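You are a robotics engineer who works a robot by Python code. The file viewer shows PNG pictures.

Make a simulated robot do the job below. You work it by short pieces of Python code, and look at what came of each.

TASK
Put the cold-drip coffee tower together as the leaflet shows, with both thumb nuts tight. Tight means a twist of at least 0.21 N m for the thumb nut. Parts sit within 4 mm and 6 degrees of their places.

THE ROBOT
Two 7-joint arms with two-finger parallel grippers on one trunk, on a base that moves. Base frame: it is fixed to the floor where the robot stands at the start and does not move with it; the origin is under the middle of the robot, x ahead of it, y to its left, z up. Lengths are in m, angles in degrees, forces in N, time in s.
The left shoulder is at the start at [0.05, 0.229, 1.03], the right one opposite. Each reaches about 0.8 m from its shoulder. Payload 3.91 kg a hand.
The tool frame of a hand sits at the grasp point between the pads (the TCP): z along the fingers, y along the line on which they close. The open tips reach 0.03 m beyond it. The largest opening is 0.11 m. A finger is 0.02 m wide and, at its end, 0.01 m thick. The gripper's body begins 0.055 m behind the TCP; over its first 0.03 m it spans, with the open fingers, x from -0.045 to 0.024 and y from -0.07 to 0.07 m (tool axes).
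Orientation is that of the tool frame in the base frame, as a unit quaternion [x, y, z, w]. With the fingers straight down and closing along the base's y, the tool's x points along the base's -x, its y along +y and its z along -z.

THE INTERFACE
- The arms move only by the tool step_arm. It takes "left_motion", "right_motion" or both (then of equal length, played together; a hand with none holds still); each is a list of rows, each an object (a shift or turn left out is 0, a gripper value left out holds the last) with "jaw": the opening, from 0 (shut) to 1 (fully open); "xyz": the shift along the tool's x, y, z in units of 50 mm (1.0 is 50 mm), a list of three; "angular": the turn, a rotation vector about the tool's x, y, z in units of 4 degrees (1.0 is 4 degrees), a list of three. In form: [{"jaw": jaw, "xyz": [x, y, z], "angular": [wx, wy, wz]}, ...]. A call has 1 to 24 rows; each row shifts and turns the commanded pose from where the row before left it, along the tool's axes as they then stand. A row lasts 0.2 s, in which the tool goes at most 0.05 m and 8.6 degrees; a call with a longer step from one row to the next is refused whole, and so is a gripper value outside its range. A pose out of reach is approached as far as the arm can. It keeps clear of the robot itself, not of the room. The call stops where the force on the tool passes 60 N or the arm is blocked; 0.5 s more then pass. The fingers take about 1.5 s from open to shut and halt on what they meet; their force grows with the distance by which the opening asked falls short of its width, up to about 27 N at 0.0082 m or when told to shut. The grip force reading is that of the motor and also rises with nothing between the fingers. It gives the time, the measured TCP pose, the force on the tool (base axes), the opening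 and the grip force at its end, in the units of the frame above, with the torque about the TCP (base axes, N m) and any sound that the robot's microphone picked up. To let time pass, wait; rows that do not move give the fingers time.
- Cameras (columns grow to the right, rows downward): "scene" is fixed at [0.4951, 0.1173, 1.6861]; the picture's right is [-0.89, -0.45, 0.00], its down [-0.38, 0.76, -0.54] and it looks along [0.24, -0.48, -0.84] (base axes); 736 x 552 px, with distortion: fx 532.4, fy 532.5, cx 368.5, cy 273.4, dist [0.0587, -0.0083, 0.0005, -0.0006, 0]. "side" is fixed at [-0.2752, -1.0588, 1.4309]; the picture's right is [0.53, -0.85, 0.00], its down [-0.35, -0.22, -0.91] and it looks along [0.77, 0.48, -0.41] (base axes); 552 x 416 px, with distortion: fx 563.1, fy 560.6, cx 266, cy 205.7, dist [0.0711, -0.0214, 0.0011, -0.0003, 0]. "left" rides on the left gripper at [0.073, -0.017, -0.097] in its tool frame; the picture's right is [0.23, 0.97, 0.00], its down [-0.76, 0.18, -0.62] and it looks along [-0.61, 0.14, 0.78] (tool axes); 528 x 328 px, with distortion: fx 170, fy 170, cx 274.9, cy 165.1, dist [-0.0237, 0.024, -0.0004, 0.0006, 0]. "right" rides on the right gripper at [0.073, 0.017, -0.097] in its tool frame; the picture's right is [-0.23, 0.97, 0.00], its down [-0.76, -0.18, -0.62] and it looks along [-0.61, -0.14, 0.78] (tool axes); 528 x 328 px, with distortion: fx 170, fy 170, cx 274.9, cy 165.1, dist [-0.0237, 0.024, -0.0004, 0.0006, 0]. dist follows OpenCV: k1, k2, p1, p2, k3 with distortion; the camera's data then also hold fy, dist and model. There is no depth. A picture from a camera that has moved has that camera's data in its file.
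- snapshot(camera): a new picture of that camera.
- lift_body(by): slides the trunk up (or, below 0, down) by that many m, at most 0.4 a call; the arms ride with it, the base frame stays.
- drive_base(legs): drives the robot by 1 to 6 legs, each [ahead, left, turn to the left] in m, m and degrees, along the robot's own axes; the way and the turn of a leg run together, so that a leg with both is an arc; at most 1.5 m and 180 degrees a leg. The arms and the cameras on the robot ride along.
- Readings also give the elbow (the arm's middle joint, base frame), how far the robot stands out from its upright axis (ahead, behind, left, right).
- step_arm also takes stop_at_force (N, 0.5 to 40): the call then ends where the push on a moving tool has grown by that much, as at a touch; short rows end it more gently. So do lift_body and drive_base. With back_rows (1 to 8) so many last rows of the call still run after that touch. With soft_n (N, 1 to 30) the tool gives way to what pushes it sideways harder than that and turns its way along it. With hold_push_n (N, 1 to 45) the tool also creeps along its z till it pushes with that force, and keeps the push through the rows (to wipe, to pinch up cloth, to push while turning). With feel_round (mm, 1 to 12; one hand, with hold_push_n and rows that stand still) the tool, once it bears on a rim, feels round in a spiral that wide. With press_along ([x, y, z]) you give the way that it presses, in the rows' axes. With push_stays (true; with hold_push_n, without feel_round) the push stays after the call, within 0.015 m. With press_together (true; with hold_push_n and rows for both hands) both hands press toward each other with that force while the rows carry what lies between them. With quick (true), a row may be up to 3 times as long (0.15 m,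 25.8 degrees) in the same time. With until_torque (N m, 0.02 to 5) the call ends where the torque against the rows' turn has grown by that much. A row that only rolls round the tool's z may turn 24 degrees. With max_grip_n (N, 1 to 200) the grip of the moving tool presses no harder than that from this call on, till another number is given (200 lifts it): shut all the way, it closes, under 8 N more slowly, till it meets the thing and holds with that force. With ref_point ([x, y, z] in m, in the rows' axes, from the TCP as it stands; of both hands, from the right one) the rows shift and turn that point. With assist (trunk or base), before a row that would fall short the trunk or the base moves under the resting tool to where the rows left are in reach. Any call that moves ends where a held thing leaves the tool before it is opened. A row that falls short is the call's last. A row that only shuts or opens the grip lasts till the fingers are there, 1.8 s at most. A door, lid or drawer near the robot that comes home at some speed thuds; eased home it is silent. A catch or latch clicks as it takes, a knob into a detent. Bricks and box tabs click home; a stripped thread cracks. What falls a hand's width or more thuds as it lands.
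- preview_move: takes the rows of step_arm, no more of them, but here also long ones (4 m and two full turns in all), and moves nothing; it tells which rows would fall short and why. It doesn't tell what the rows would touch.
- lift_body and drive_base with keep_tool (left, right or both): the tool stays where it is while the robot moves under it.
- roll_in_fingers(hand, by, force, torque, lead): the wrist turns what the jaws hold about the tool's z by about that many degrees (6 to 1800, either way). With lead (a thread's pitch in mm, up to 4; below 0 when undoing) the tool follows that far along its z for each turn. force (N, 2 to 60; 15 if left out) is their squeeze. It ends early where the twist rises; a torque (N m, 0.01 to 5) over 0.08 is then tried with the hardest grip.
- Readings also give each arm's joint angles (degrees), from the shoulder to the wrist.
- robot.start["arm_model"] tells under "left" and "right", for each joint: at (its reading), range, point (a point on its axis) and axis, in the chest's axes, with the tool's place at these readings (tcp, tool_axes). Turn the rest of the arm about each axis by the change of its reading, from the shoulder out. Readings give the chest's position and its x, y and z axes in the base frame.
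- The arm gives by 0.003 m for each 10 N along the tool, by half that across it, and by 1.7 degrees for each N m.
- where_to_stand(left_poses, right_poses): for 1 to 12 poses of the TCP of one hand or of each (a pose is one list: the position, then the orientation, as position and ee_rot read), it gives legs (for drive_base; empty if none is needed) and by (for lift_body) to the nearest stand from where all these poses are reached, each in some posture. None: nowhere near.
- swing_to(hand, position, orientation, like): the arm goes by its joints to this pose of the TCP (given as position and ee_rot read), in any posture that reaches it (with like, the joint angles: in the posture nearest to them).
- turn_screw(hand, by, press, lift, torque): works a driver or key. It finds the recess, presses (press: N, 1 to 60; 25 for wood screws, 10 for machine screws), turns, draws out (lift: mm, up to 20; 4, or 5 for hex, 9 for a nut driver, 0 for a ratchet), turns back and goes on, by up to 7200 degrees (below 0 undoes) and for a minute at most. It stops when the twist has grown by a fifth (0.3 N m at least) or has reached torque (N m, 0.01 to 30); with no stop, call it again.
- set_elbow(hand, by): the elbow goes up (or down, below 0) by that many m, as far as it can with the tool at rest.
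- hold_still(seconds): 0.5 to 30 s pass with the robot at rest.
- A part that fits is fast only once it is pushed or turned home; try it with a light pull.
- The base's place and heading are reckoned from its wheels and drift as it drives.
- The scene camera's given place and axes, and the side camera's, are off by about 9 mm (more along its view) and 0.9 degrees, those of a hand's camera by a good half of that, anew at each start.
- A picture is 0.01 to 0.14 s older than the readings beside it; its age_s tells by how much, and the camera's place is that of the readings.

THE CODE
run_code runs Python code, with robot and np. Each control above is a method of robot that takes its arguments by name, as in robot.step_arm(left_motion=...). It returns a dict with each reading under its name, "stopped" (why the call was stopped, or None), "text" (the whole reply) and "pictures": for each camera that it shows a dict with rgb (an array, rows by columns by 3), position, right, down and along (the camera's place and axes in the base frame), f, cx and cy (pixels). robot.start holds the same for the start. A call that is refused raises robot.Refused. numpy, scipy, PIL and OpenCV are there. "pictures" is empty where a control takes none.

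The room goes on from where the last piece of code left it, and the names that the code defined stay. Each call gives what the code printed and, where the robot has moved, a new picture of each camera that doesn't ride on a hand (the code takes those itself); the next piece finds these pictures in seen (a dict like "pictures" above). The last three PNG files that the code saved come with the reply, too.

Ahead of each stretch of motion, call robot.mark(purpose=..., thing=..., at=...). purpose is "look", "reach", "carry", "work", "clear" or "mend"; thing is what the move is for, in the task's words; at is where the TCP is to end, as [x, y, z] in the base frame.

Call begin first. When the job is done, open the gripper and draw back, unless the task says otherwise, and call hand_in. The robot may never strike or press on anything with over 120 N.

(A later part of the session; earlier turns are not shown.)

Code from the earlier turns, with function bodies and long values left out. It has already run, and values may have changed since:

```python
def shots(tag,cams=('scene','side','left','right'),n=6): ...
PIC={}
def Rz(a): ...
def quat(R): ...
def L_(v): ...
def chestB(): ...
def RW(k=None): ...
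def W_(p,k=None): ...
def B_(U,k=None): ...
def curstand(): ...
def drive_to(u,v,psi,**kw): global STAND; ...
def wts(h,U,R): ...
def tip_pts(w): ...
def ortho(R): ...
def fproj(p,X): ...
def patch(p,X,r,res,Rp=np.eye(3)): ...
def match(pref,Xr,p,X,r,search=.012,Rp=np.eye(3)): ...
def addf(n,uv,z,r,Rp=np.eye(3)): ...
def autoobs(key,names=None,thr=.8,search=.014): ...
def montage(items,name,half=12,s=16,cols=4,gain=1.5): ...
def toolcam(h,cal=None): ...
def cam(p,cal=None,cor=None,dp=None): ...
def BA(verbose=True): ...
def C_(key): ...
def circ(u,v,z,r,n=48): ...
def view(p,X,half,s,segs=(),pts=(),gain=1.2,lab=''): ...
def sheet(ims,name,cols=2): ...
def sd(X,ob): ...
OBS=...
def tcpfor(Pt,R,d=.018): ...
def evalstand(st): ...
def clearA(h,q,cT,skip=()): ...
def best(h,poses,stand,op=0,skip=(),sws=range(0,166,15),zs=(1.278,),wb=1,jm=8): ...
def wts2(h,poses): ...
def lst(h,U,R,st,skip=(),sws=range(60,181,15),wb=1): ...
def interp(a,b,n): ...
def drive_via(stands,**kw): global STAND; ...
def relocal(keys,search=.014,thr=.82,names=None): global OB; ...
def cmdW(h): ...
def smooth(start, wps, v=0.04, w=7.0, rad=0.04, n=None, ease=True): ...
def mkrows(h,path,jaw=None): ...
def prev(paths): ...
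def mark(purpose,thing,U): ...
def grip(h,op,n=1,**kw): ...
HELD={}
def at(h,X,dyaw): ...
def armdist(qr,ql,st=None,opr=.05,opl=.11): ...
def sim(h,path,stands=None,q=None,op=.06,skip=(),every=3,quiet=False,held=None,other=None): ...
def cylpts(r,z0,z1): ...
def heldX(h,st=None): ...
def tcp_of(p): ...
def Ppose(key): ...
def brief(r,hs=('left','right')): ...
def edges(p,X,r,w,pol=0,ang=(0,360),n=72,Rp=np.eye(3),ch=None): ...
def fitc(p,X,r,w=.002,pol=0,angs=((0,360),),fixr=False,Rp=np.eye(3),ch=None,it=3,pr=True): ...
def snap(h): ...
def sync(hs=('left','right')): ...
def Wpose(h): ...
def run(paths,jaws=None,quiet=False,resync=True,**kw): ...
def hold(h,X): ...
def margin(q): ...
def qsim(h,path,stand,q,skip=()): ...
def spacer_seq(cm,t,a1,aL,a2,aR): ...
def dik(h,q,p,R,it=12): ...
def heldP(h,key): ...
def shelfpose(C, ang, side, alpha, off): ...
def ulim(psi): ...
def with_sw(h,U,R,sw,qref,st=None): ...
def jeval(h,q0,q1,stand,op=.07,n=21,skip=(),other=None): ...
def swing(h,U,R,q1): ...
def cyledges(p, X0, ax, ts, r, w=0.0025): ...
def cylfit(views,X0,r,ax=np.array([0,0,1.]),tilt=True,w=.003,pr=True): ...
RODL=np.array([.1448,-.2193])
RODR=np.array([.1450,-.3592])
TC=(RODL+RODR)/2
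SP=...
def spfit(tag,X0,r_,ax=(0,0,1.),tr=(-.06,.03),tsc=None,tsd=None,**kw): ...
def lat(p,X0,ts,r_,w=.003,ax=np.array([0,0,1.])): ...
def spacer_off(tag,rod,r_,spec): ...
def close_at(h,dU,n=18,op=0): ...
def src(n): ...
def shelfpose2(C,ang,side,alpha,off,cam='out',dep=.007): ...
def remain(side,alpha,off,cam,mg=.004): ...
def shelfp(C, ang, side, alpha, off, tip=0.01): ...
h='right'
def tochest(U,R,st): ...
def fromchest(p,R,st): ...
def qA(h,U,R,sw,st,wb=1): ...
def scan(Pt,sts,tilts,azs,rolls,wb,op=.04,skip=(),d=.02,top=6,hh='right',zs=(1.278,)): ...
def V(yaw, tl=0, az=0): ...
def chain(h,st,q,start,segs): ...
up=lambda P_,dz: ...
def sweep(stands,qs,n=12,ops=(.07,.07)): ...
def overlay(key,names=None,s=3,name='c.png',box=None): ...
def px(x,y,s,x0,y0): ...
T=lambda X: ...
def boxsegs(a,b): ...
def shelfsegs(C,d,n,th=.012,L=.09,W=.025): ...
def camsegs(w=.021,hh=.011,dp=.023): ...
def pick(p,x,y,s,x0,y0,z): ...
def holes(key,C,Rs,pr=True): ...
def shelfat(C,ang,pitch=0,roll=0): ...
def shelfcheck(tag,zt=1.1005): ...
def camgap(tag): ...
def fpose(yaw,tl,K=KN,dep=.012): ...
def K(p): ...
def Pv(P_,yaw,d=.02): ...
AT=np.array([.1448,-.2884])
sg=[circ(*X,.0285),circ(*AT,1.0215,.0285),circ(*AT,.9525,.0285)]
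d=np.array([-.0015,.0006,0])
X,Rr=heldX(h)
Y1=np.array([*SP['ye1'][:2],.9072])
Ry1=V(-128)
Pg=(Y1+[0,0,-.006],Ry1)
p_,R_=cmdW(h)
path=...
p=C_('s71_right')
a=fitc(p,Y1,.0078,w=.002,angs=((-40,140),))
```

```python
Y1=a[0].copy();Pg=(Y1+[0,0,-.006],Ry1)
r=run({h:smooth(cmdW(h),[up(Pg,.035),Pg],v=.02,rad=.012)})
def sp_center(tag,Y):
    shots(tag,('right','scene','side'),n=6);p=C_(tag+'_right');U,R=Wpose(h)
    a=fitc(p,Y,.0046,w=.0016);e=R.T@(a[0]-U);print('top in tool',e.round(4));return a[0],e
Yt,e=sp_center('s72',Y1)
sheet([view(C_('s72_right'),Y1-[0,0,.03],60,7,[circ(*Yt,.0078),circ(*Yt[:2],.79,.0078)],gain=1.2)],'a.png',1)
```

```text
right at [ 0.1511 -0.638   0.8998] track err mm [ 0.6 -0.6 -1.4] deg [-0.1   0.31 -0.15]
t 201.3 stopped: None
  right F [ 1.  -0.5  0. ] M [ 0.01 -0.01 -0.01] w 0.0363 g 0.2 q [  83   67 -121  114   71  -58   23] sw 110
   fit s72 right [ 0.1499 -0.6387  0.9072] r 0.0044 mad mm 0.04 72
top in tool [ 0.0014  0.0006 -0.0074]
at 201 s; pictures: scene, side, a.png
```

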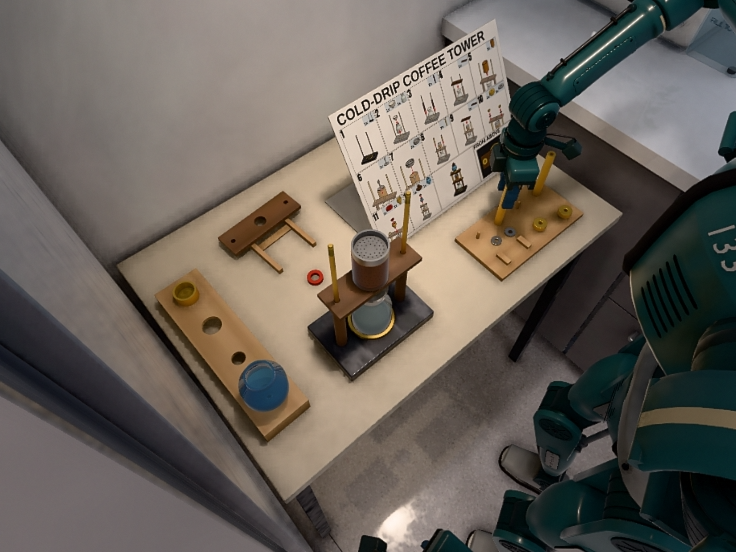

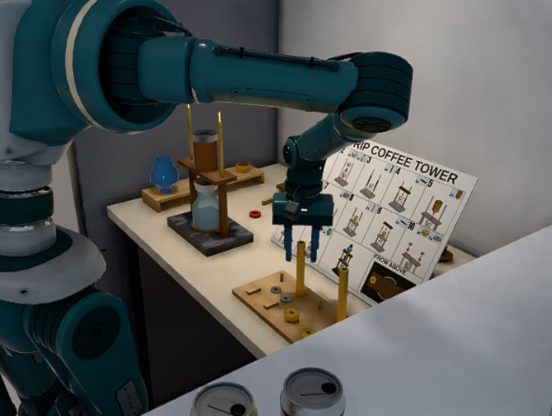

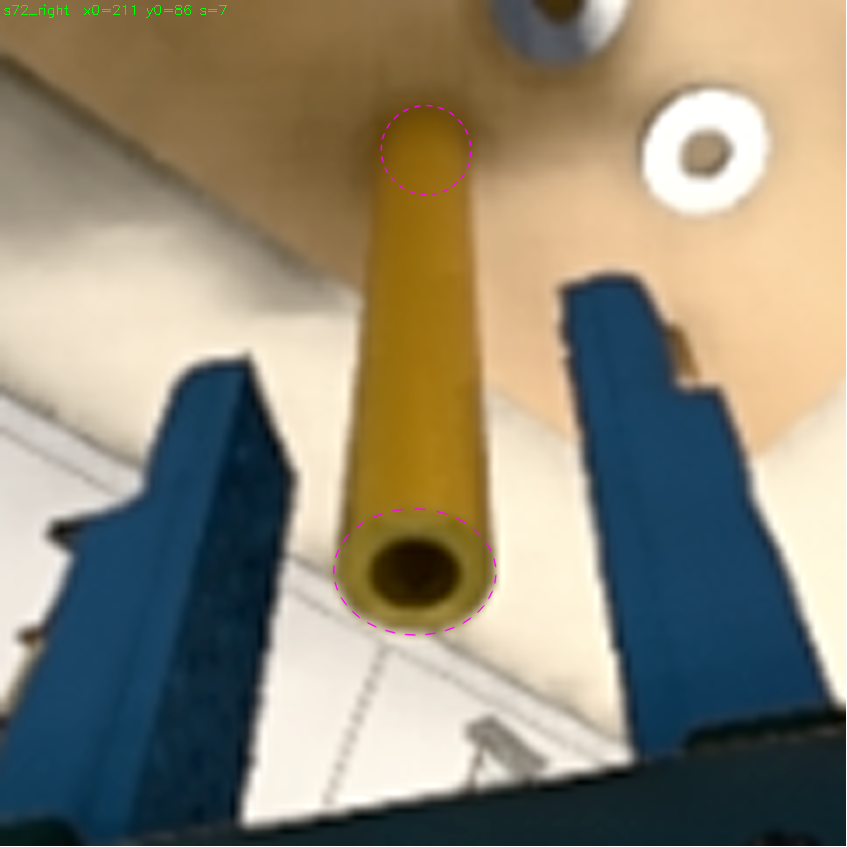

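```python
close_at(h,np.zeros(3),n=18)
Yt,e=sp_center('s73',Yt)
X0=np.array([.1503,-.638,.85])
fit=cylfit([(C_('s73_right'),np.linspace(-.05,.0,8)),(C_('s73_scene'),np.linspace(-.045,.0,8)),(C_('s73_side'),np.linspace(-.045,.0,8))],X0,.0078)
U,R=Wpose(h);Xb=U+R@[0.0008,0,0];Xb[2]=.790;hold(h,Xb)
YP=cylpts(.0078,0,.117);p_,R_=cmdW(h);Pm=at(h,[*RODL,1.112],0)
path=smooth((p_,R_),[(p_+[0,0,.075],R_),at(h,[.165,-.46,1.09],0),at(h,[.175,-.34,1.135],0),at(h,[RODL[0]+.005,RODL[1]-.02,1.125],0),Pm],v=.042,rad=.035)
sim(h,path,op=.016,held=YP,skip=('ye1',),every=3)
```

```text
t 202.5 stopped: None
  right F [ 0.6 -0.2  0. ] M [0.   0.   0.02] w 0.0157 g 16.8 q [  83   67 -120  114   70  -58   24] sw 110
   fit s73 right [ 0.1494 -0.6381  0.9072] r 0.0045 mad mm 0.05 72
top in tool [ 0.001  -0.     -0.0067]
  cyl [ 0.1506 -0.6383  0.85  ] tilt deg [ 0.5  -0.52] [('right', 8, 'r', 7.88, 'res', -0.08), ('scene', 8, 'r', 7.87, 'res', 0.08), ('side', 8, 'r', 7.85, 'res', 0.64)]
held [0.0006 0.0004 0.1105]
   2 [ 0.152 -0.62   0.997] [  95   71 -115  123   80  -72   23] sw 102 err 0.0 (0.197, 'appl') (0.126, 'ye2') (0.11, 'n1') 0.338
   5 [ 0.158 -0.548  1.089] [ 104   59 -106  120   94  -83   30] sw 99 err 0.0 (0.204, 'self') (0.139, 'rodR') (0.166, 'shT') 0.338
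   8 [ 0.164 -0.475  1.181] [111  44 -99 109 106 -91  33] sw 99 err 0.0 (0.217, 'self') (0.106, 'rodR') (0.106, 'rodR') 0.338
   11 [ 0.173 -0.371  1.234] [113  24 -96  88 111 -95  33] sw 102 err 0.0 (0.176, 'self') (0.104, 'rodR') (0.029, 'rodR') 0.338
   14 [ 0.155 -0.257  1.237] [112   2 -95  65 111 -95  32] sw 106 err 0.0 (0.126, 'self') (0.108, 'rodL') (0.039, 'rodL') 0.337
   16 [ 0.145 -0.219  1.223] [110  -6 -96  56 111 -95  31] sw 106 err 0.0 (0.11, 'self') (0.093, 'rodL') (0.012, 'rodL') 0.32
  worst arm (0.11, 'self') hand (0.092, 'ye2') held (0.012, 'rodL') arms 0.32 err 0.0 end [110  -6 -96  56 111 -95  31] sw 106
at 203 s; pictures: scene, side
```

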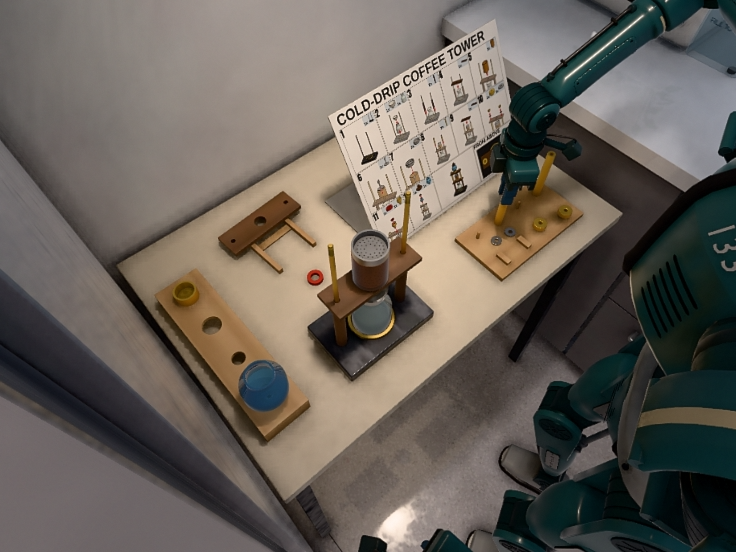

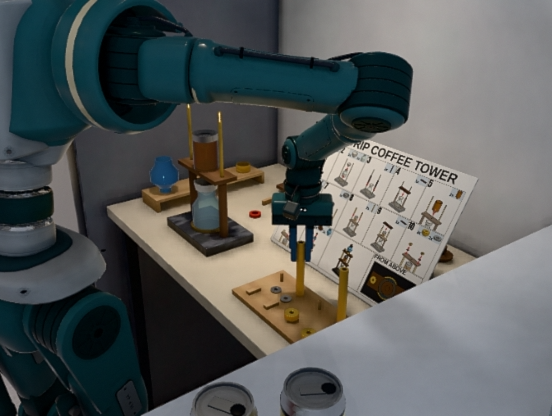

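```python
HELD[h]=(np.array([.0008,0,.1105]),V(-128));Pm=at(h,[*RODL,1.110],0)
path=smooth((p_,R_),[(p_+[0,0,.075],R_),at(h,[.165,-.46,1.09],0),at(h,[.175,-.34,1.135],0),at(h,[RODL[0]+.005,RODL[1]-.02,1.125],0),Pm],v=.042,rad=.035)
mark('carry','brass spacer (first) onto the left rod',at(h,[*RODL,.9525],0)[0])
r=run({h:path});OBS.pop('ye1')
def sp_look(tag,rod,rs=.0078):
    shots(tag,('right','scene','side'),n=10);X,Rr=heldX(h);print('bottom-rod mm',((X[:2]-rod)*1e3).round(2),'z',X[2].round(4),'axis',np.degrees(Rr[:2,2]).round(2))
    sg=[circ(*X,rs),circ(*rod,1.1005,.0035),circ(*rod,1.083,.004),np.array([[*rod,1.0],[*rod,1.1]])]
    sheet([view(C_(tag+'_'+c),[*rod,1.1],hf,sc,sg,gain=1.3) for c,hf,sc in(('right',24,12),('scene',24,12),('side',24,12))],'a.png',3);return X
X=sp_look('s74',RODL)
```

```text
right at [ 0.1455 -0.2191  1.2211] track err mm [ 0.3 -0.4  0.6] deg [0.44 0.   0.1 ]
t 206.4 stopped: None
  right F [-0.5 -0.  -1. ] M [-0.02  0.    0.  ] w 0.0156 g 17.2 q [111  -5 -98  57 112 -93  31] sw 108
bottom-rod mm [0.25 0.42] z 1.1106 axis [ 0.   -0.44]
at 206 s; pictures: scene, side, a.png
```

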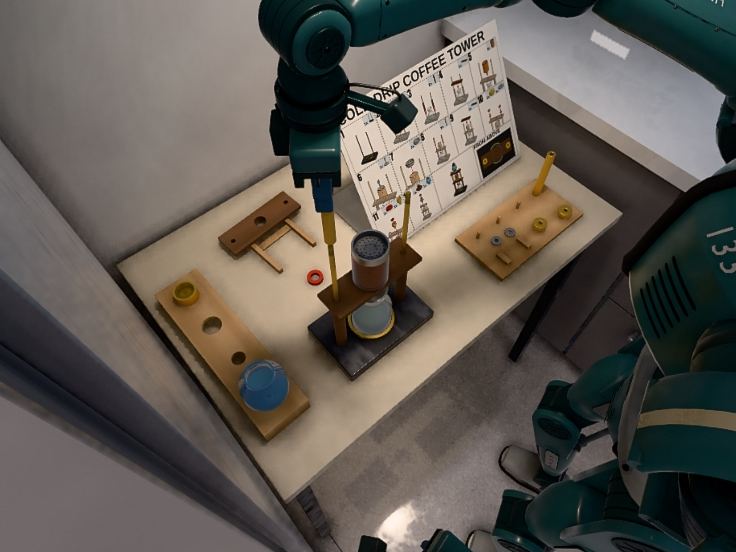

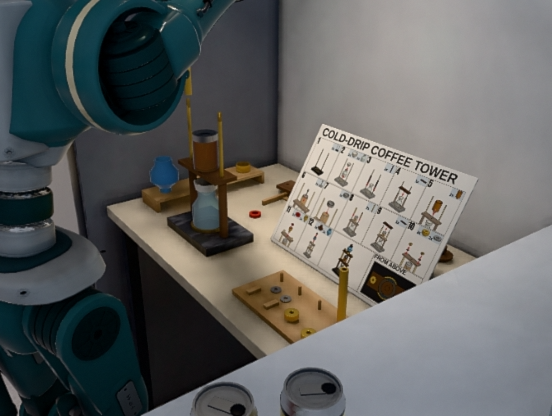

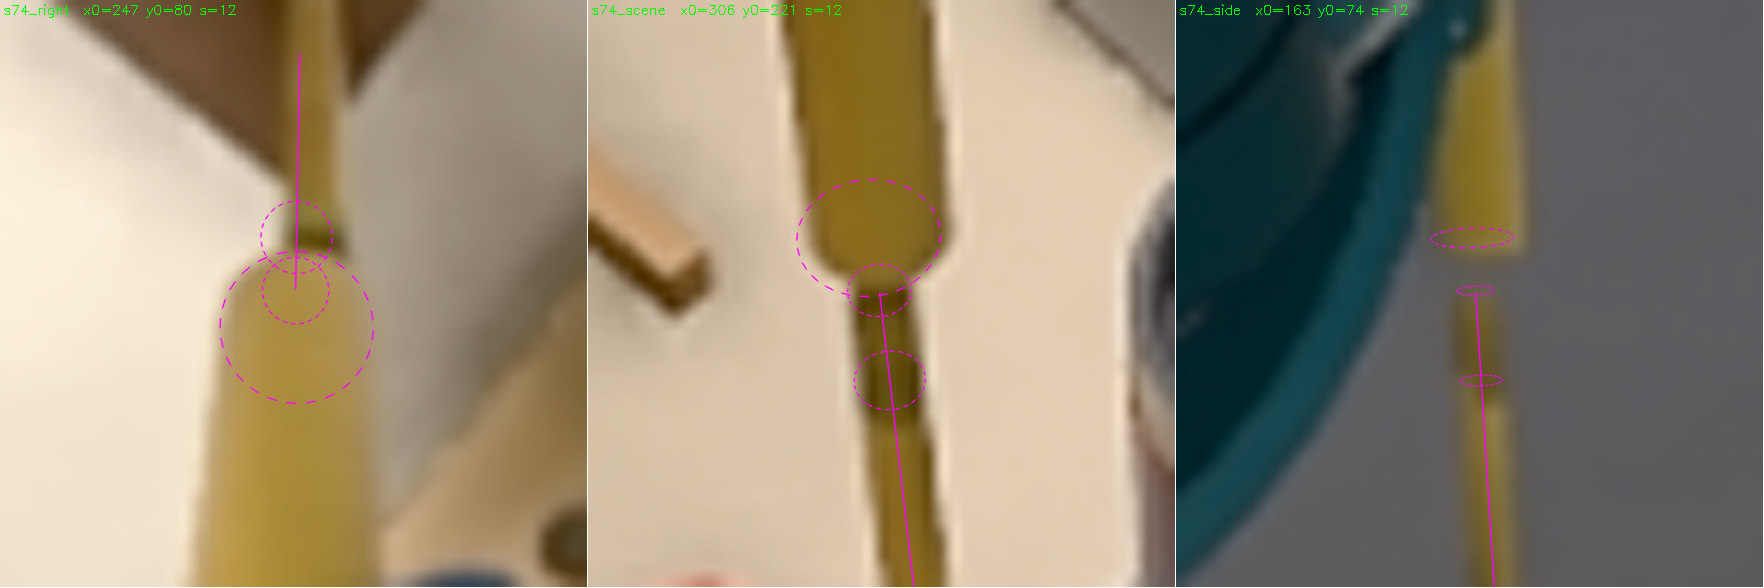

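```python
def sp_off(tag,rod,zb,rs=.0078,spec=None):
    spec=spec or {'right':((.008,.06),(-.075,-.03)),'scene':((.004,.04),(-.075,-.025)),'side':((.004,.022),(-.075,-.02))}
    A=[];y=[];A2=[];y2=[]
    for c,(ts,tr) in spec.items():
        p=C_(tag+'_'+c);a=lat(p,np.array([*rod,zb]),np.linspace(*ts,10),rs,.004);b=lat(p,np.array([*rod,1.1]),np.linspace(*tr,10),.004,.004)
        if a is None or b is None: print(c,'none');continue
        print(c,'n',a['n'].round(2),'spacer',round(a['a']*1e3,2),'med',round(a['med']*1e3,2),'slope deg',round(np.degrees(a['b']),2),'r',round(a['r']*1e3,2),'sd',round(a['sd']*1e3,2),'| rod',round(b['med']*1e3,2),'slope',round(np.degrees(b['b']),2),'r',round(b['r']*1e3,2),'sd',round(b['sd']*1e3,2))
        w={'right':1,'scene':1,'side':.6}[c];A.append(a['n']*w);y.append((a['med']-b['med'])*w)
    d,res,_,_=np.linalg.lstsq(np.array(A),np.array(y),rcond=None);print('spacer-rod mm',(d*1e3).round(2),'res',((np.array(A)@d-y)*1e3).round(2));return d
d=sp_off('s74',RODL,1.109)
```

```text
right n [ 0.6 -0.8] spacer 0.16 med 0.15 slope deg 0.01 r 7.58 sd 0.08 | rod -1.54 slope 0.05 r 3.07 sd 0.12
scene n [-0.54 -0.84] spacer 0.81 med 0.96 slope deg 0.34 r 7.79 sd 0.07 | rod 0.19 slope -0.16 r 3.87 sd 0.05
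side n [ 0.89 -0.46] spacer 2.23 med 2.38 slope deg 1.22 r 7.98 sd 0.19 | rod -0.08 slope 0.49 r 4.08 sd 0.06
spacer-rod mm [ 1.19 -1.55] res [ 0.26 -0.12 -0.41]
at 206 s; pictures: none, as the robot has not moved
```

```python
X,_=heldX(h);Pm=at(h,X-[d[0],d[1],.005],0)
r=run({h:smooth(cmdW(h),[Pm],n=2,ease=False)})
X=sp_look('s75',RODL);d=sp_off('s75',RODL,X[2]-.0015)
```

```text
right at [ 0.1449 -0.2173  1.2167] track err mm [ 0.5 -0.6  0.6] deg [-0.26  0.   -0.03]
t 207.0 stopped: None
  right F [-0.6  0.1 -1.9] M [ 0.03 -0.01  0.01] w 0.0156 g 17.0 q [110  -6 -98  56 112 -94  31] sw 108
bottom-rod mm [-0.43  0.9 ] z 1.1062 axis [0.   0.26]
right n [ 0.58 -0.82] spacer -0.74 med -0.86 slope deg -0.27 r 7.59 sd 0.1 | rod -2.16 slope 0.28 r 3.81 sd 0.13
scene n [-0.54 -0.84] spacer 0.53 med 0.34 slope deg -0.36 r 7.81 sd 0.08 | rod 0.18 slope -0.16 r 3.88 sd 0.05
side n [ 0.89 -0.46] spacer 0.97 med 1.05 slope deg -0.0 r 8.1 sd 0.43 | rod -0.11 slope 0.53 r 3.99 sd 0.08
spacer-rod mm [ 0.99 -0.84] res [-0.04  0.02  0.06]
at 207 s; pictures: scene, side, a.png
```

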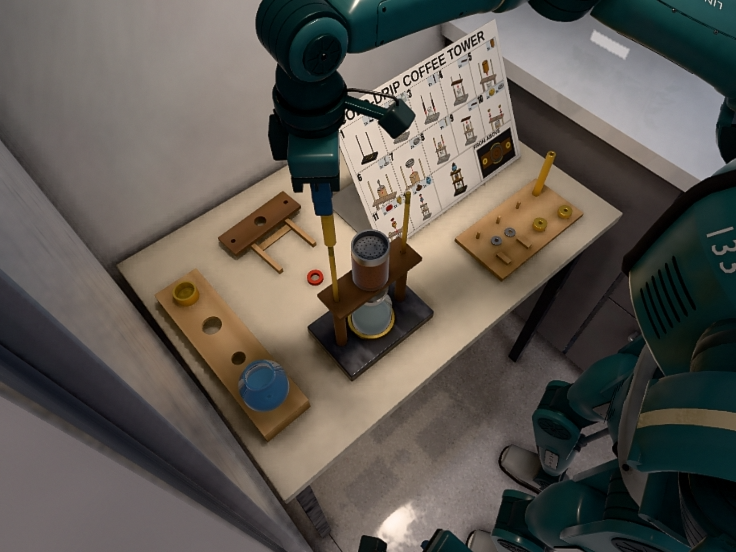

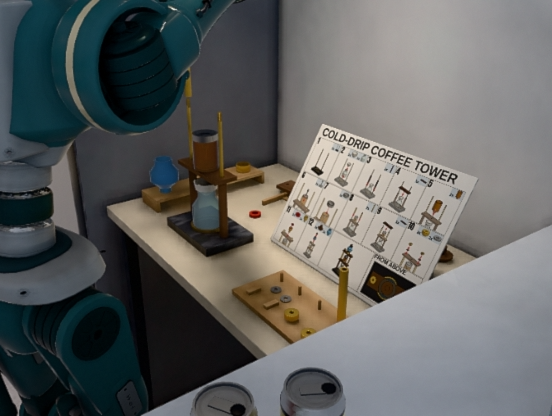

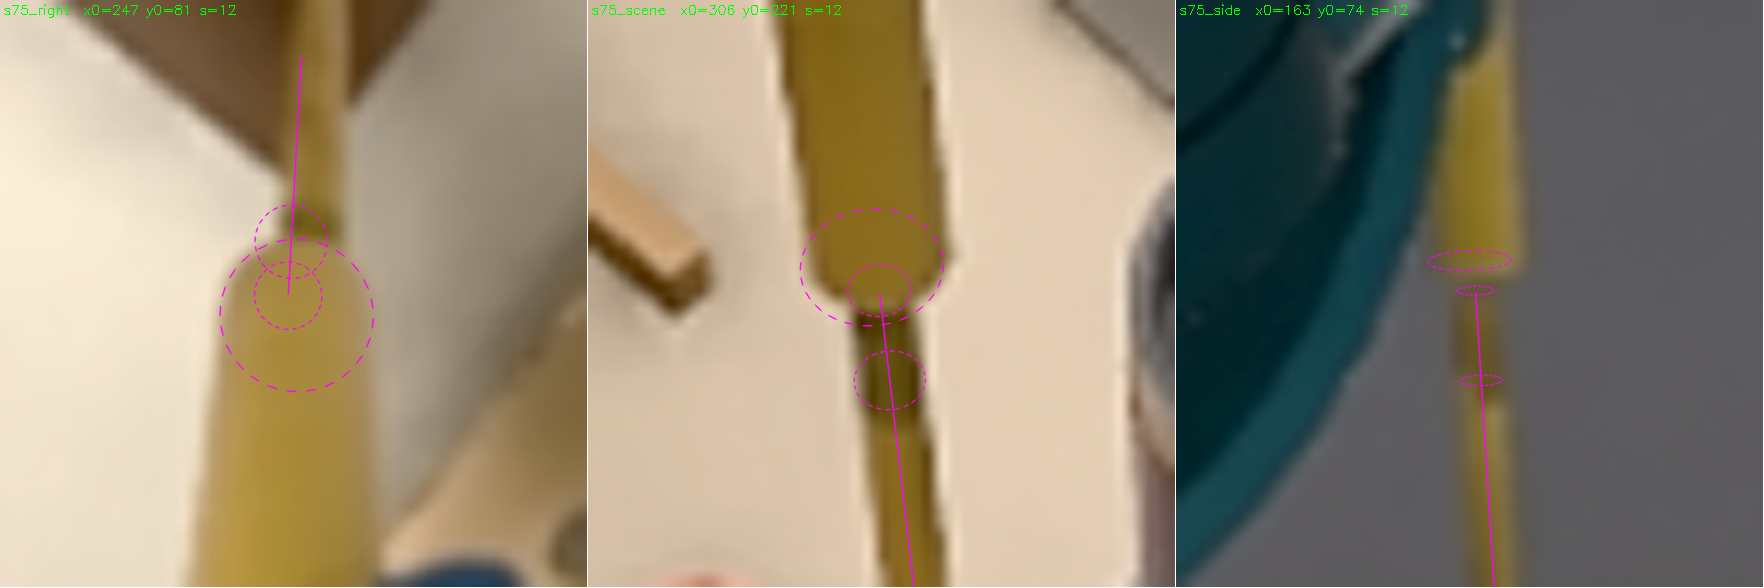

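```python
p_,R_=cmdW(h);dd=-np.r_[d,0]
r=run({h:[(p_+dd+[0,0,-.0005],R_)]+[(p_+dd+[0,0,-.003*i],R_) for i in range(1,6)]},stop_at_force=2.5)
X=sp_look('s76',RODL);d=sp_off('s76',RODL,X[2]-.0015,spec={'right':((.008,.06),(-.085,-.04)),'scene':((.004,.04),(-.085,-.035)),'side':((.004,.026),(-.075,-.025))})
```

```text
right at [ 0.1428 -0.2155  1.2021] track err mm [-1.   1.   0.4] deg [-0.09  0.01 -0.02]
t 208.6 stopped: None
  right F [ 0.2  0.1 -1.3] M [ 0.02 -0.03 -0.03] w 0.0156 g 17.2 q [109  -6 -98  57 111 -92  32] sw 108
bottom-rod mm [-2.47  2.51] z 1.0916 axis [0.01 0.35]
right n [ 0.57 -0.82] spacer -3.36 med -3.45 slope deg -0.12 r 7.68 sd 0.07 | rod -3.2 slope 0.43 r 4.3 sd 0.26
scene n [-0.54 -0.84] spacer -0.21 med -0.2 slope deg 0.05 r 7.87 sd 0.11 | rod 0.19 slope -0.32 r 3.78 sd 0.06
side n [ 0.89 -0.46] spacer 0.75 med 0.53 slope deg -0.94 r 7.39 sd 0.11 | rod -0.07 slope 0.6 r 3.98 sd 0.12
spacer-rod mm [0.34 0.34] res [ 0.18 -0.08 -0.27]
at 209 s; pictures: scene, side, a.png
```

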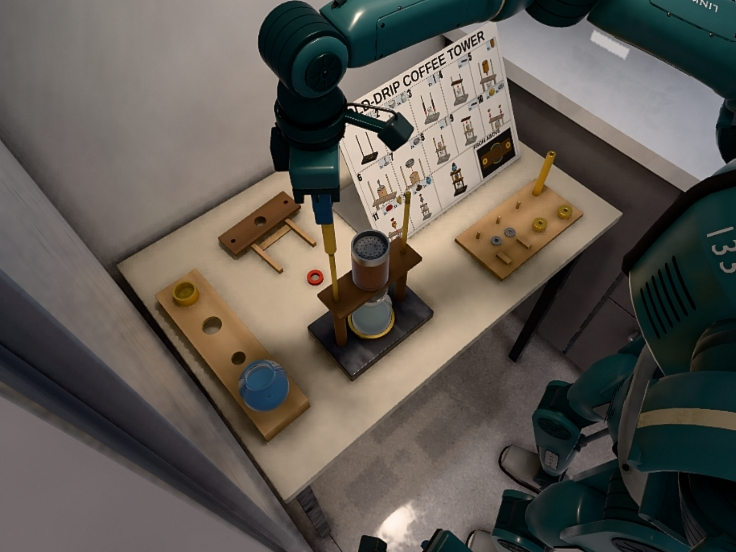

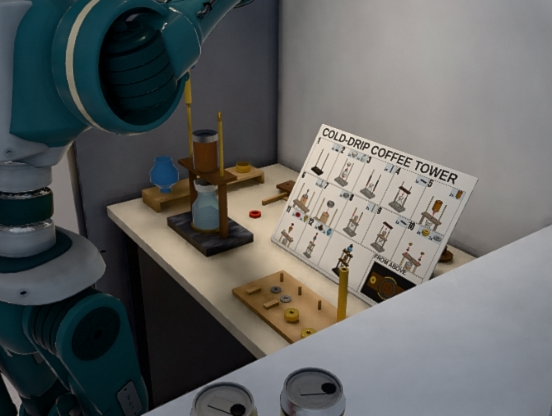

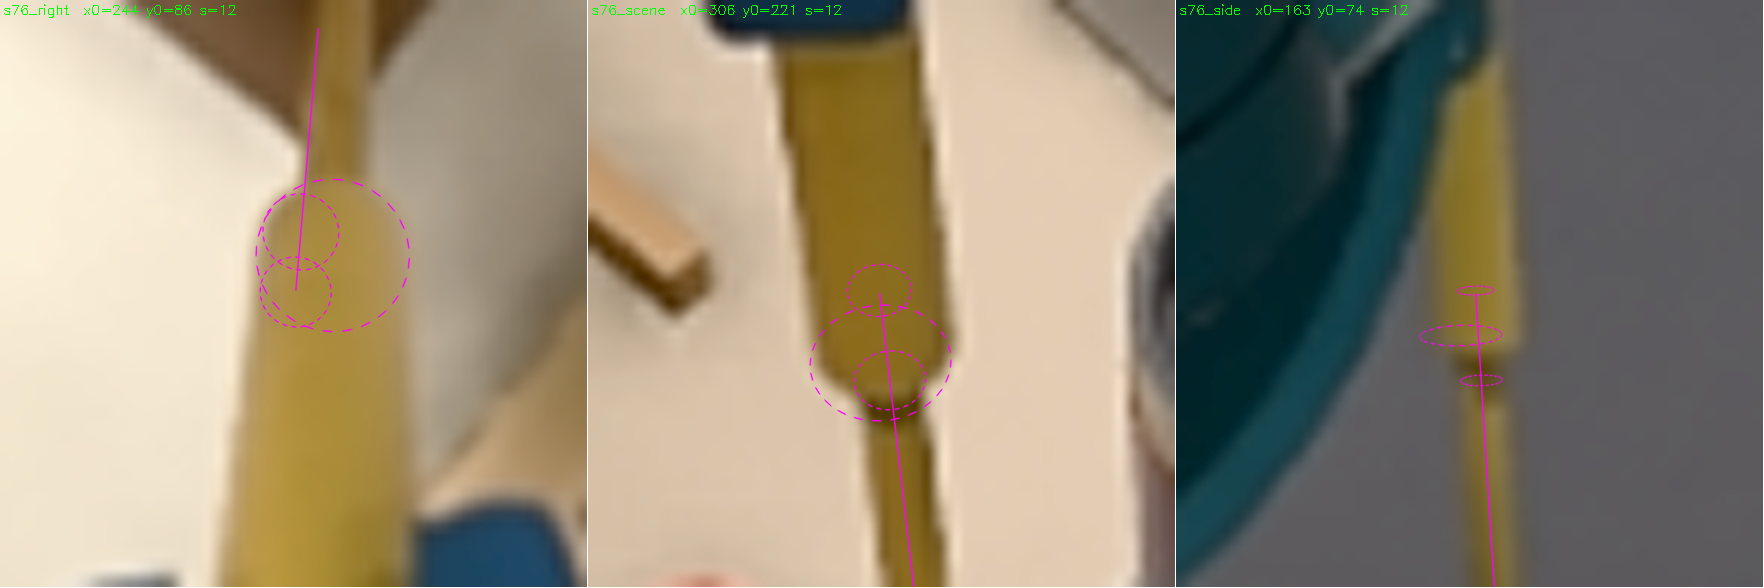

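```python
p_,R_=cmdW(h);dd=np.array([0,-.0002,0])
r=run({h:[(p_+dd+[0,0,-.004*i],R_) for i in range(1,6)]},stop_at_force=3,resync=False)
def slide_home(zseat,dv=(0,0)):
    p_,R_=cmdW(h);X,_=heldX(h)
    r=run({h:smooth((p_,R_),[(p_+[*dv,zseat+.014-X[2]],R_)],v=.014)},resync=False)
    if r['stopped'] or np.linalg.norm(r['right_force'])>6: return r
    p_,R_=cmdW(h);return run({h:[(p_+[0,0,-.004*i],R_) for i in range(1,7)]},stop_at_force=4)
if not r['stopped']: r=slide_home(.9525)
X=sp_look('s77',RODL)
```

```text
right at [ 0.1436 -0.2165  1.1809] track err mm [ 0.8 -0.9 -1.2] deg [-0.    0.04  0.07]
t 210.0 stopped: None
  right F [-0.4  0.2 -1.8] M [ 0.01  0.03 -0.02] w 0.0156 g 17.0 q [107  -6 -99  59 110 -90  33] sw 107
right at [ 0.1445 -0.2167  1.0784] track err mm [ 1.7 -1.   0.1] deg [0.05 0.07 0.11]
t 212.4 stopped: None
  right F [ 0.8  0.1 -2.6] M [-0.01  0.04  0.02] w 0.0156 g 17.4 q [  98   -5 -105   62  105  -80   35] sw 108
right at [ 0.1441 -0.2159  1.063 ] track err mm [ 1.2 -0.2  8.7] deg [ 0.05 -0.04  0.06]
t 214.0 stopped: stopped in row 6 (right hand): the force on the tool changed by as much as was asked; the commanded pose now lies on the row's line, as far along as the tool got
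  right F [-0.7 -0.6 -0.3] M [ 0.02 -0.03 -0.01] w 0.0156 g 17.2 q [  96   -6 -106   62  103  -79   35] sw 107
  > stopped in row 6 (right hand): the force on the tool changed by as much as was asked; the commanded pose now lies on the row's line, as far along as the tool got
bottom-rod mm [-1.18  2.21] z 0.9525 axis [-0.02  0.3 ]
at 214 s; pictures: scene, side, a.png
```

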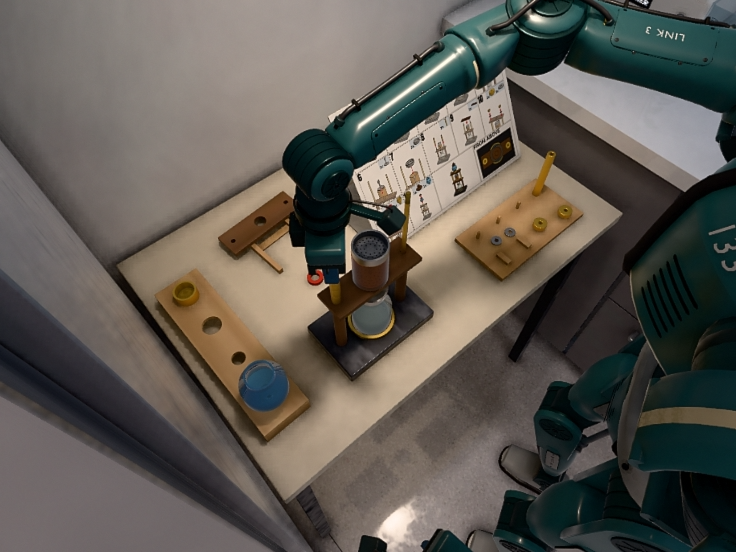

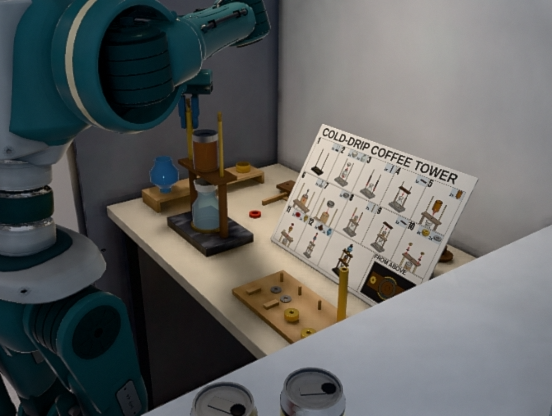

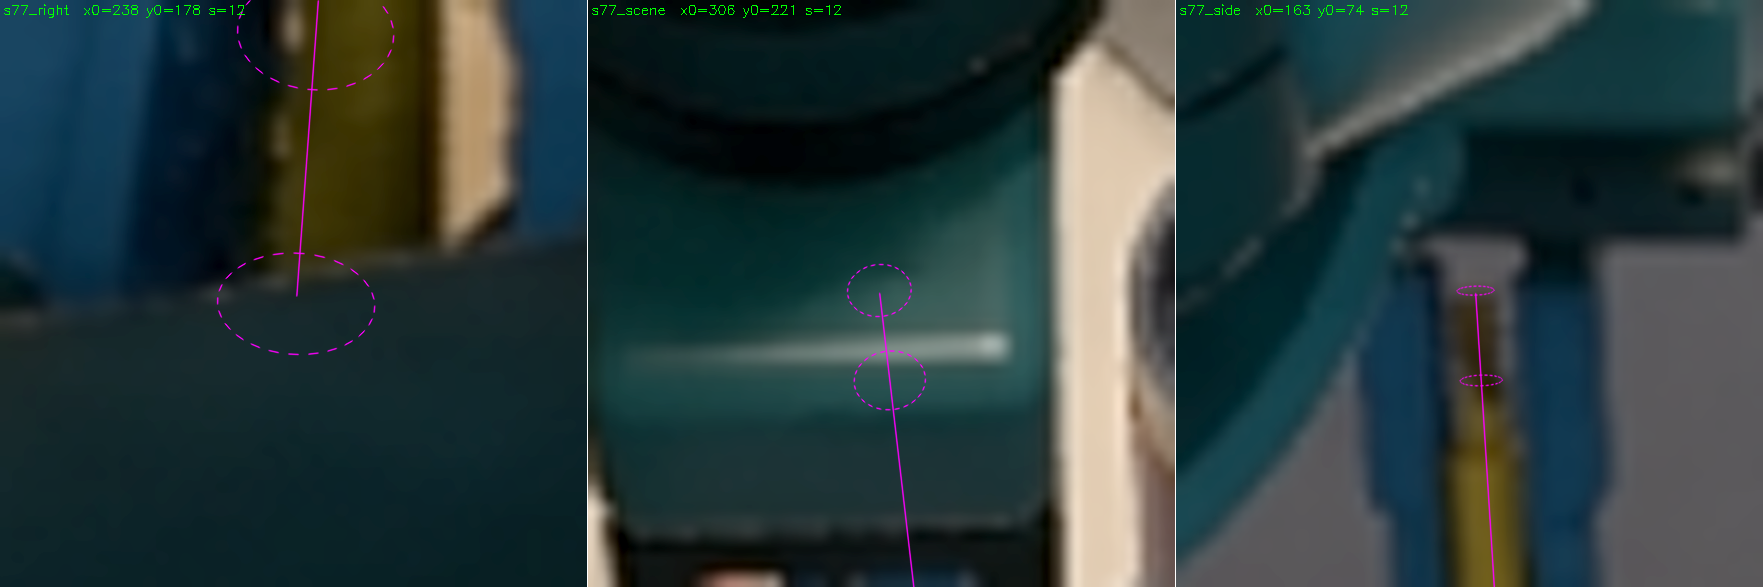

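```python
OBS['yeL']=('c',*RODL,.008,.95,1.07)
Y2=np.array([*SP['ye2'][:2],.9062]);Y2[:2]+=[-.0003,.001];Pg=(Y2+[0,0,-.006],Ry1)
p_,R_=cmdW(h)
path=smooth((p_,R_),[(p_+[0,0,.11],R_),(np.array([.16,-.38,1.175]),R_),(np.array([.151,-.62,1.10]),Ry1),up(Pg,.13),up(Pg,.06)],v=.047,rad=.03)
sim(h,path,op=.032,every=3,skip=('ye2',))
mark('clear','brass spacer (first)',p_+[0,0,.1])
grip(h,.032)
mark('reach','brass spacer (second)',Pg[0])
r=run({h:path})
shots('s78',('right','scene','side'),n=8);p=C_('s78_right')
a=fitc(p,Y2,.0078,w=.003,angs=((-40,140),))
sheet([view(p,Y2-[0,0,.03],50,8,[circ(*a[0],.0078),circ(*a[0][:2],.79,.0078)],gain=1.2),view(C_('s78_side'),[*TC,1.0],40,10,gain=1.3)],'a.png',2)
```

```text
2 [ 0.145 -0.227  1.171] [ 106   -3 -100   63  109  -88   34] sw 107 err 0.0 (0.12, 'self') (0.042, 'rodL')  0.314
   5 [ 0.158 -0.359  1.175] [ 110   22 -101   93  108  -87   38] sw 105 err 0.0 (0.175, 'self') (0.045, 'rodR')  0.338
   8 [ 0.156 -0.487  1.141] [ 110   46 -105  114  103  -85   35] sw 102 err 0.0 (0.205, 'self') (0.101, 'rodR')  0.338
   11 [ 0.151 -0.614  1.101] [ 110   72 -111  126   94  -85   22] sw 96 err 0.0 (0.19, 'appl') (0.202, 'leaflet')  0.338
   14 [ 0.151 -0.733  1.043] [ 107   94 -116  124   84  -83    0] sw 94 err 0.0 (0.133, 'appl') (0.147, 'counter')  0.338
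   17 [ 0.151 -0.758  0.96 ] [  99   93 -125  118   76  -67   -2] sw 104 err 0.0 (0.133, 'appl') (0.093, 'counter')  0.338
  worst arm (0.119, 'self') hand (0.005, 'yeL') held (9, '') arms 0.283 err 0.0 end [  99   93 -125  118   76  -67   -2] sw 104
t 214.8 stopped: None
  right F [ 0.1  0.1 -0.4] M [0.01 0.01 0.02] w 0.0316 g 0.1 q [  96   -6 -106   62  103  -79   35] sw 107
right at [ 0.1488 -0.7588  0.9586] track err mm [-2.1 -1.  -1.6] deg [-0.04  0.18  0.  ]
t 218.9 stopped: None
  right F [-0.4  0.5  1. ] M [-0.01  0.01  0.  ] w 0.0316 g 0.2 q [  91   93 -118  118   77  -67   -3] sw 105
   fit s78 right [ 0.1509 -0.7594  0.9062] r 0.0068 mad mm 0.28 36
at 219 s; pictures: scene, side, a.png
```

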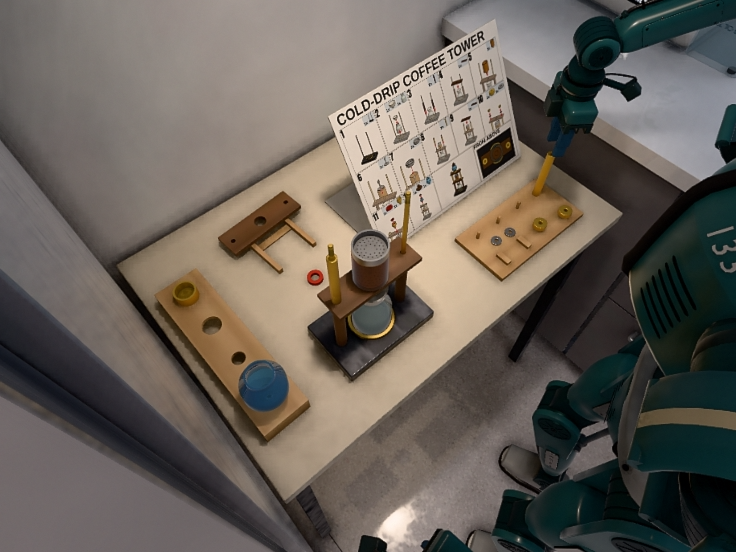

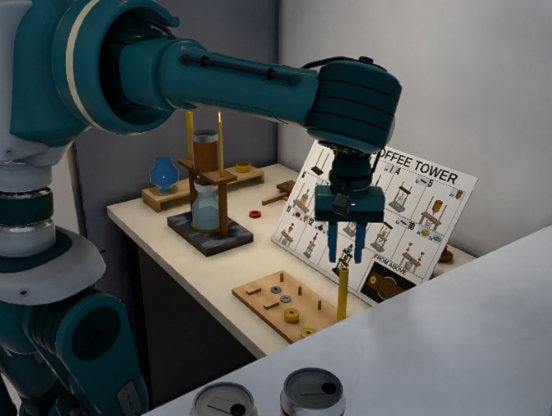

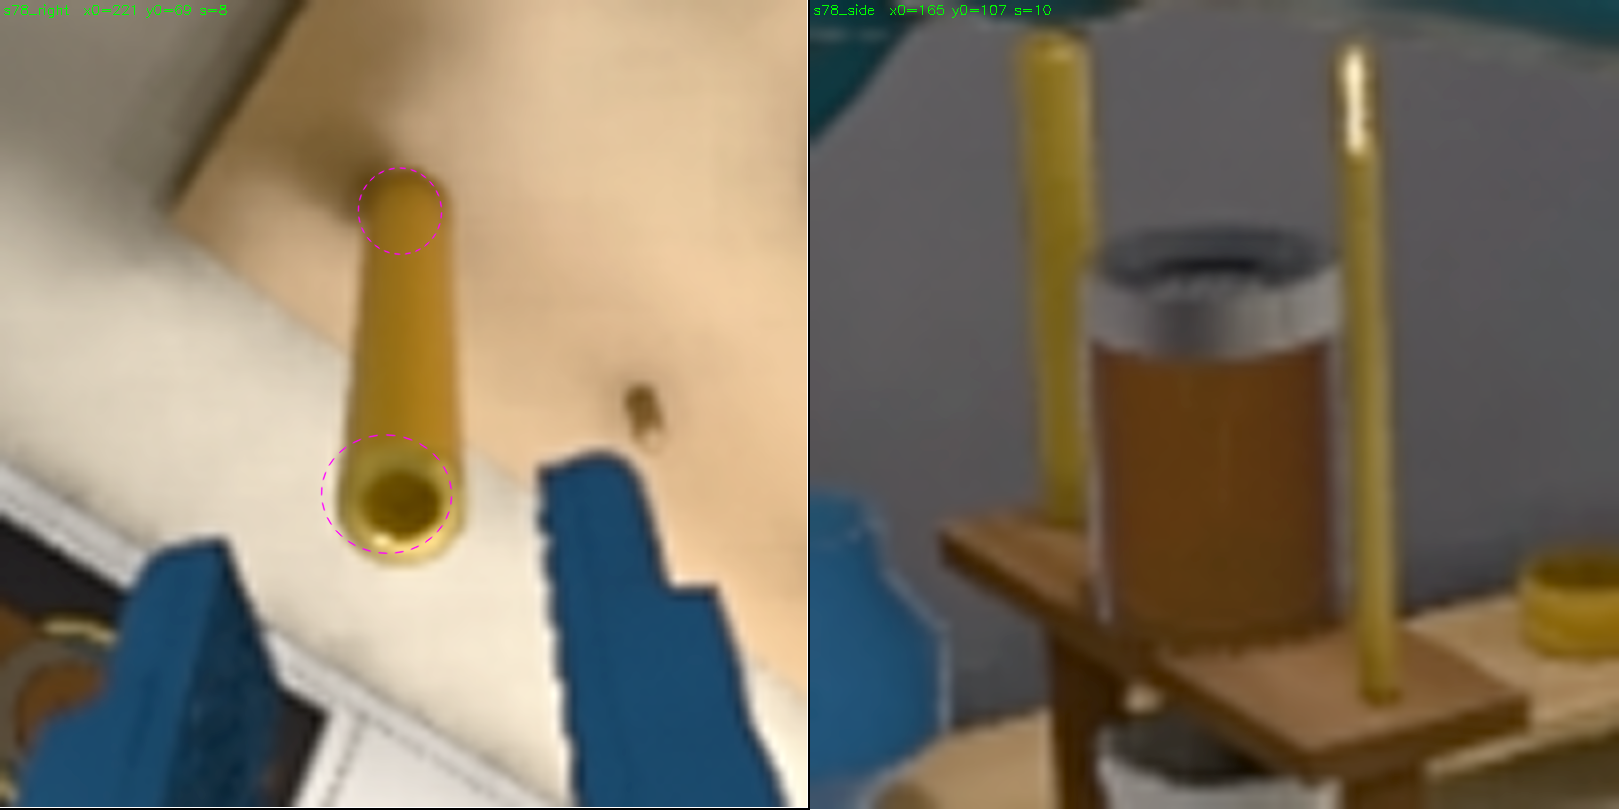

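```python
a=fitc(p,pick(p,402,502,8,221,69,.9062),.0046,w=.0012)
Y2=a[0].copy();Pg=(Y2+[0,0,-.006],Ry1)
r=run({h:smooth(cmdW(h),[up(Pg,.035),Pg],v=.02,rad=.012)})
Yt,e=sp_center('s79',Y2)
if abs(e[0])<.003 and abs(e[1])<.0016:
    close_at(h,np.zeros(3),n=18);Yt,e=sp_center('s80',Yt)
sheet([view(C_([k for k in PIC if k.endswith('right')][-1]),Y2-[0,0,.03],60,7,[circ(*Yt,.0078),circ(*Yt[:2],.79,.0078)],gain=1.2)],'a.png',1)
```

```text
fit s78 right [ 0.1508 -0.7571  0.9062] r 0.0047 mad mm 0.07 72
right at [ 0.1523 -0.7553  0.9001] track err mm [ 1.5  1.8 -0.1] deg [-0.03  0.    0.04]
t 220.3 stopped: None
  right F [ 0.3 -0.3 -0.6] M [ 0.   -0.01  0.02] w 0.0316 g 0.0 q [  84   86 -122  112   73  -56    1] sw 114
   fit s79 right [ 0.1518 -0.7564  0.9062] r 0.0046 mad mm 0.07 72
top in tool [ 0.0012 -0.0004 -0.0061]
t 221.5 stopped: None
  right F [-0.5 -0.   0. ] M [-0.01 -0.    0.02] w 0.0152 g 17.3 q [  84   86 -122  112   73  -56    1] sw 114
   fit s80 right [ 0.1519 -0.7566  0.9062] r 0.0047 mad mm 0.15 72
top in tool [ 0.0011 -0.0005 -0.0061]
at 222 s; pictures: scene, side, a.png
```

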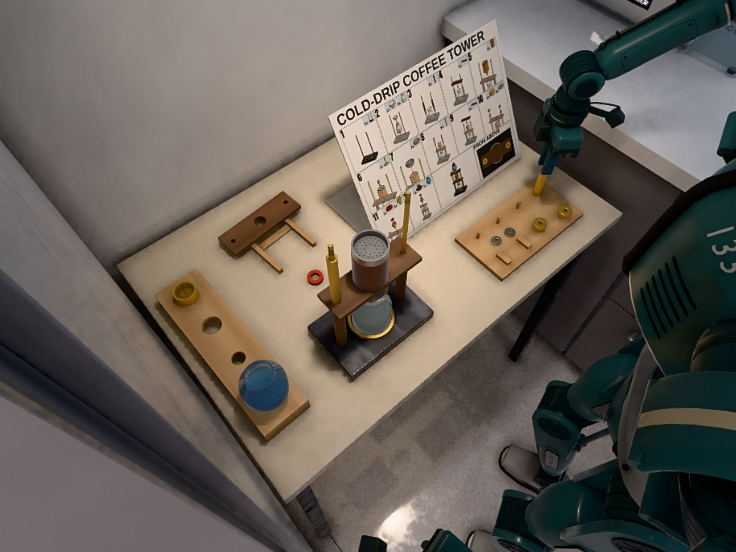

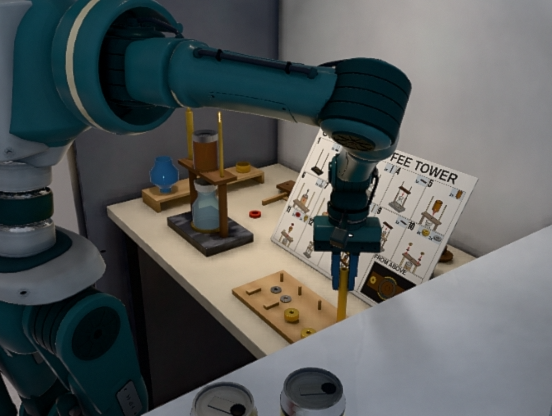

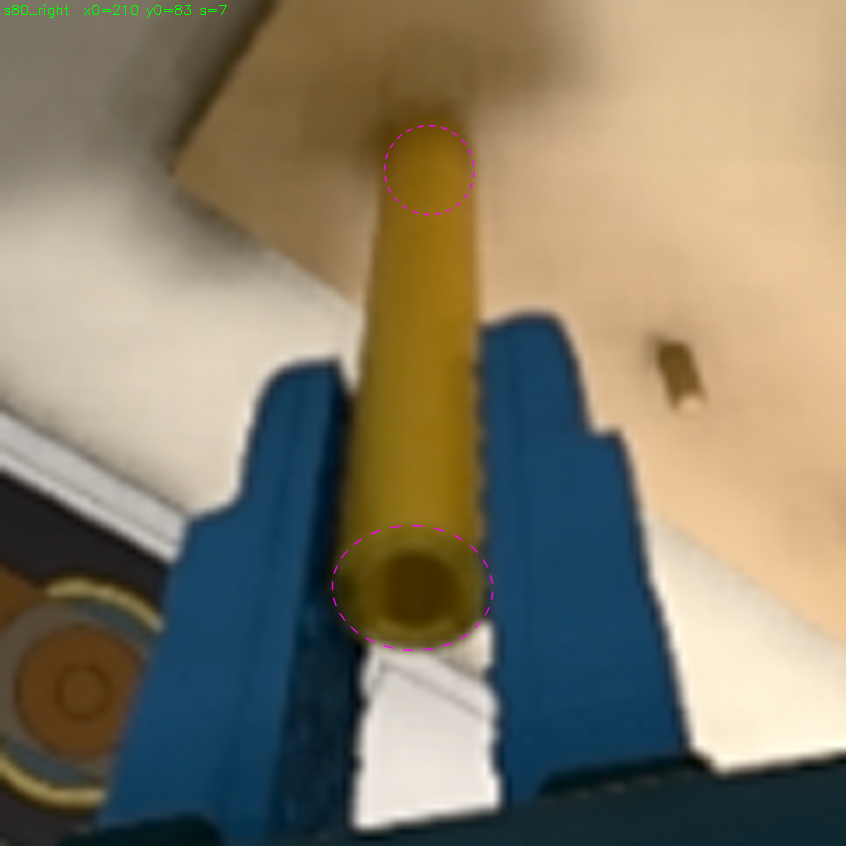

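```python
HELD[h]=(np.array([.001,0,.1105]),V(-128));p_,R_=cmdW(h);Pm=at(h,[RODR[0]-.0008,RODR[1]+.001,1.109],0)
path=smooth((p_,R_),[(p_+[0,0,.075],R_),at(h,[.15,-.52,1.09],0),at(h,[RODR[0],RODR[1]-.03,1.128],0),Pm],v=.042,rad=.035)
sim(h,path,op=.016,held=YP,skip=('ye2',),quiet=True)
mark('carry','brass spacer (second) onto the right rod',at(h,[*RODR,.9525],0)[0])
r=run({h:path});OBS.pop('ye2')
X=sp_look('s81',RODR);d=sp_off('s81',RODR,X[2]-.0015)
```

```text
worst arm (0.135, 'appl') hand (0.082, 'counter') held (0.009, 'rodR') arms 0.338 err 0.0 end [111  22 -94  92 110 -94  39] sw 101
right at [ 0.1514 -0.7     1.0297] track err mm [   6.6 -342.5 -189.8] deg [-0.11 -0.25  0.09]
t 223.1 stopped: stopped in row 6 (right hand): the held thing left the tool; the commanded pose is now the measured one
  right F [-0.5  0.4 -0.1] M [-0.    0.01 -0.01] w 0.0002 g 9.7 q [  93   88 -105  125   83  -80    7] sw 96
  > heard: thud
  > stopped in row 6 (right hand): the held thing left the tool; the commanded pose is now the measured one
bottom-rod mm [   6.45 -341.22] z 0.9192 axis [-0.25  0.13]
right n [ 0.99 -0.14] spacer -0.44 med -0.94 slope deg -1.02 r 7.76 sd 0.31 | rod -1.72 slope -0.15 r 3.99 sd 0.52
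scene n [-0.72 -0.69] spacer -0.14 med -0.47 slope deg -1.26 r 7.2 sd 0.46 | rod -0.08 slope 0.22 r 3.92 sd 0.1
side n [ 0.86 -0.5 ] spacer -0.28 med -0.12 slope deg 0.91 r 9.31 sd 0.09 | rod 0.11 slope 0.78 r 4.09 sd 0.37
spacer-rod mm [0.53 0.17] res [-0.27 -0.11  0.36]
at 223 s; pictures: scene, side, a.png
```

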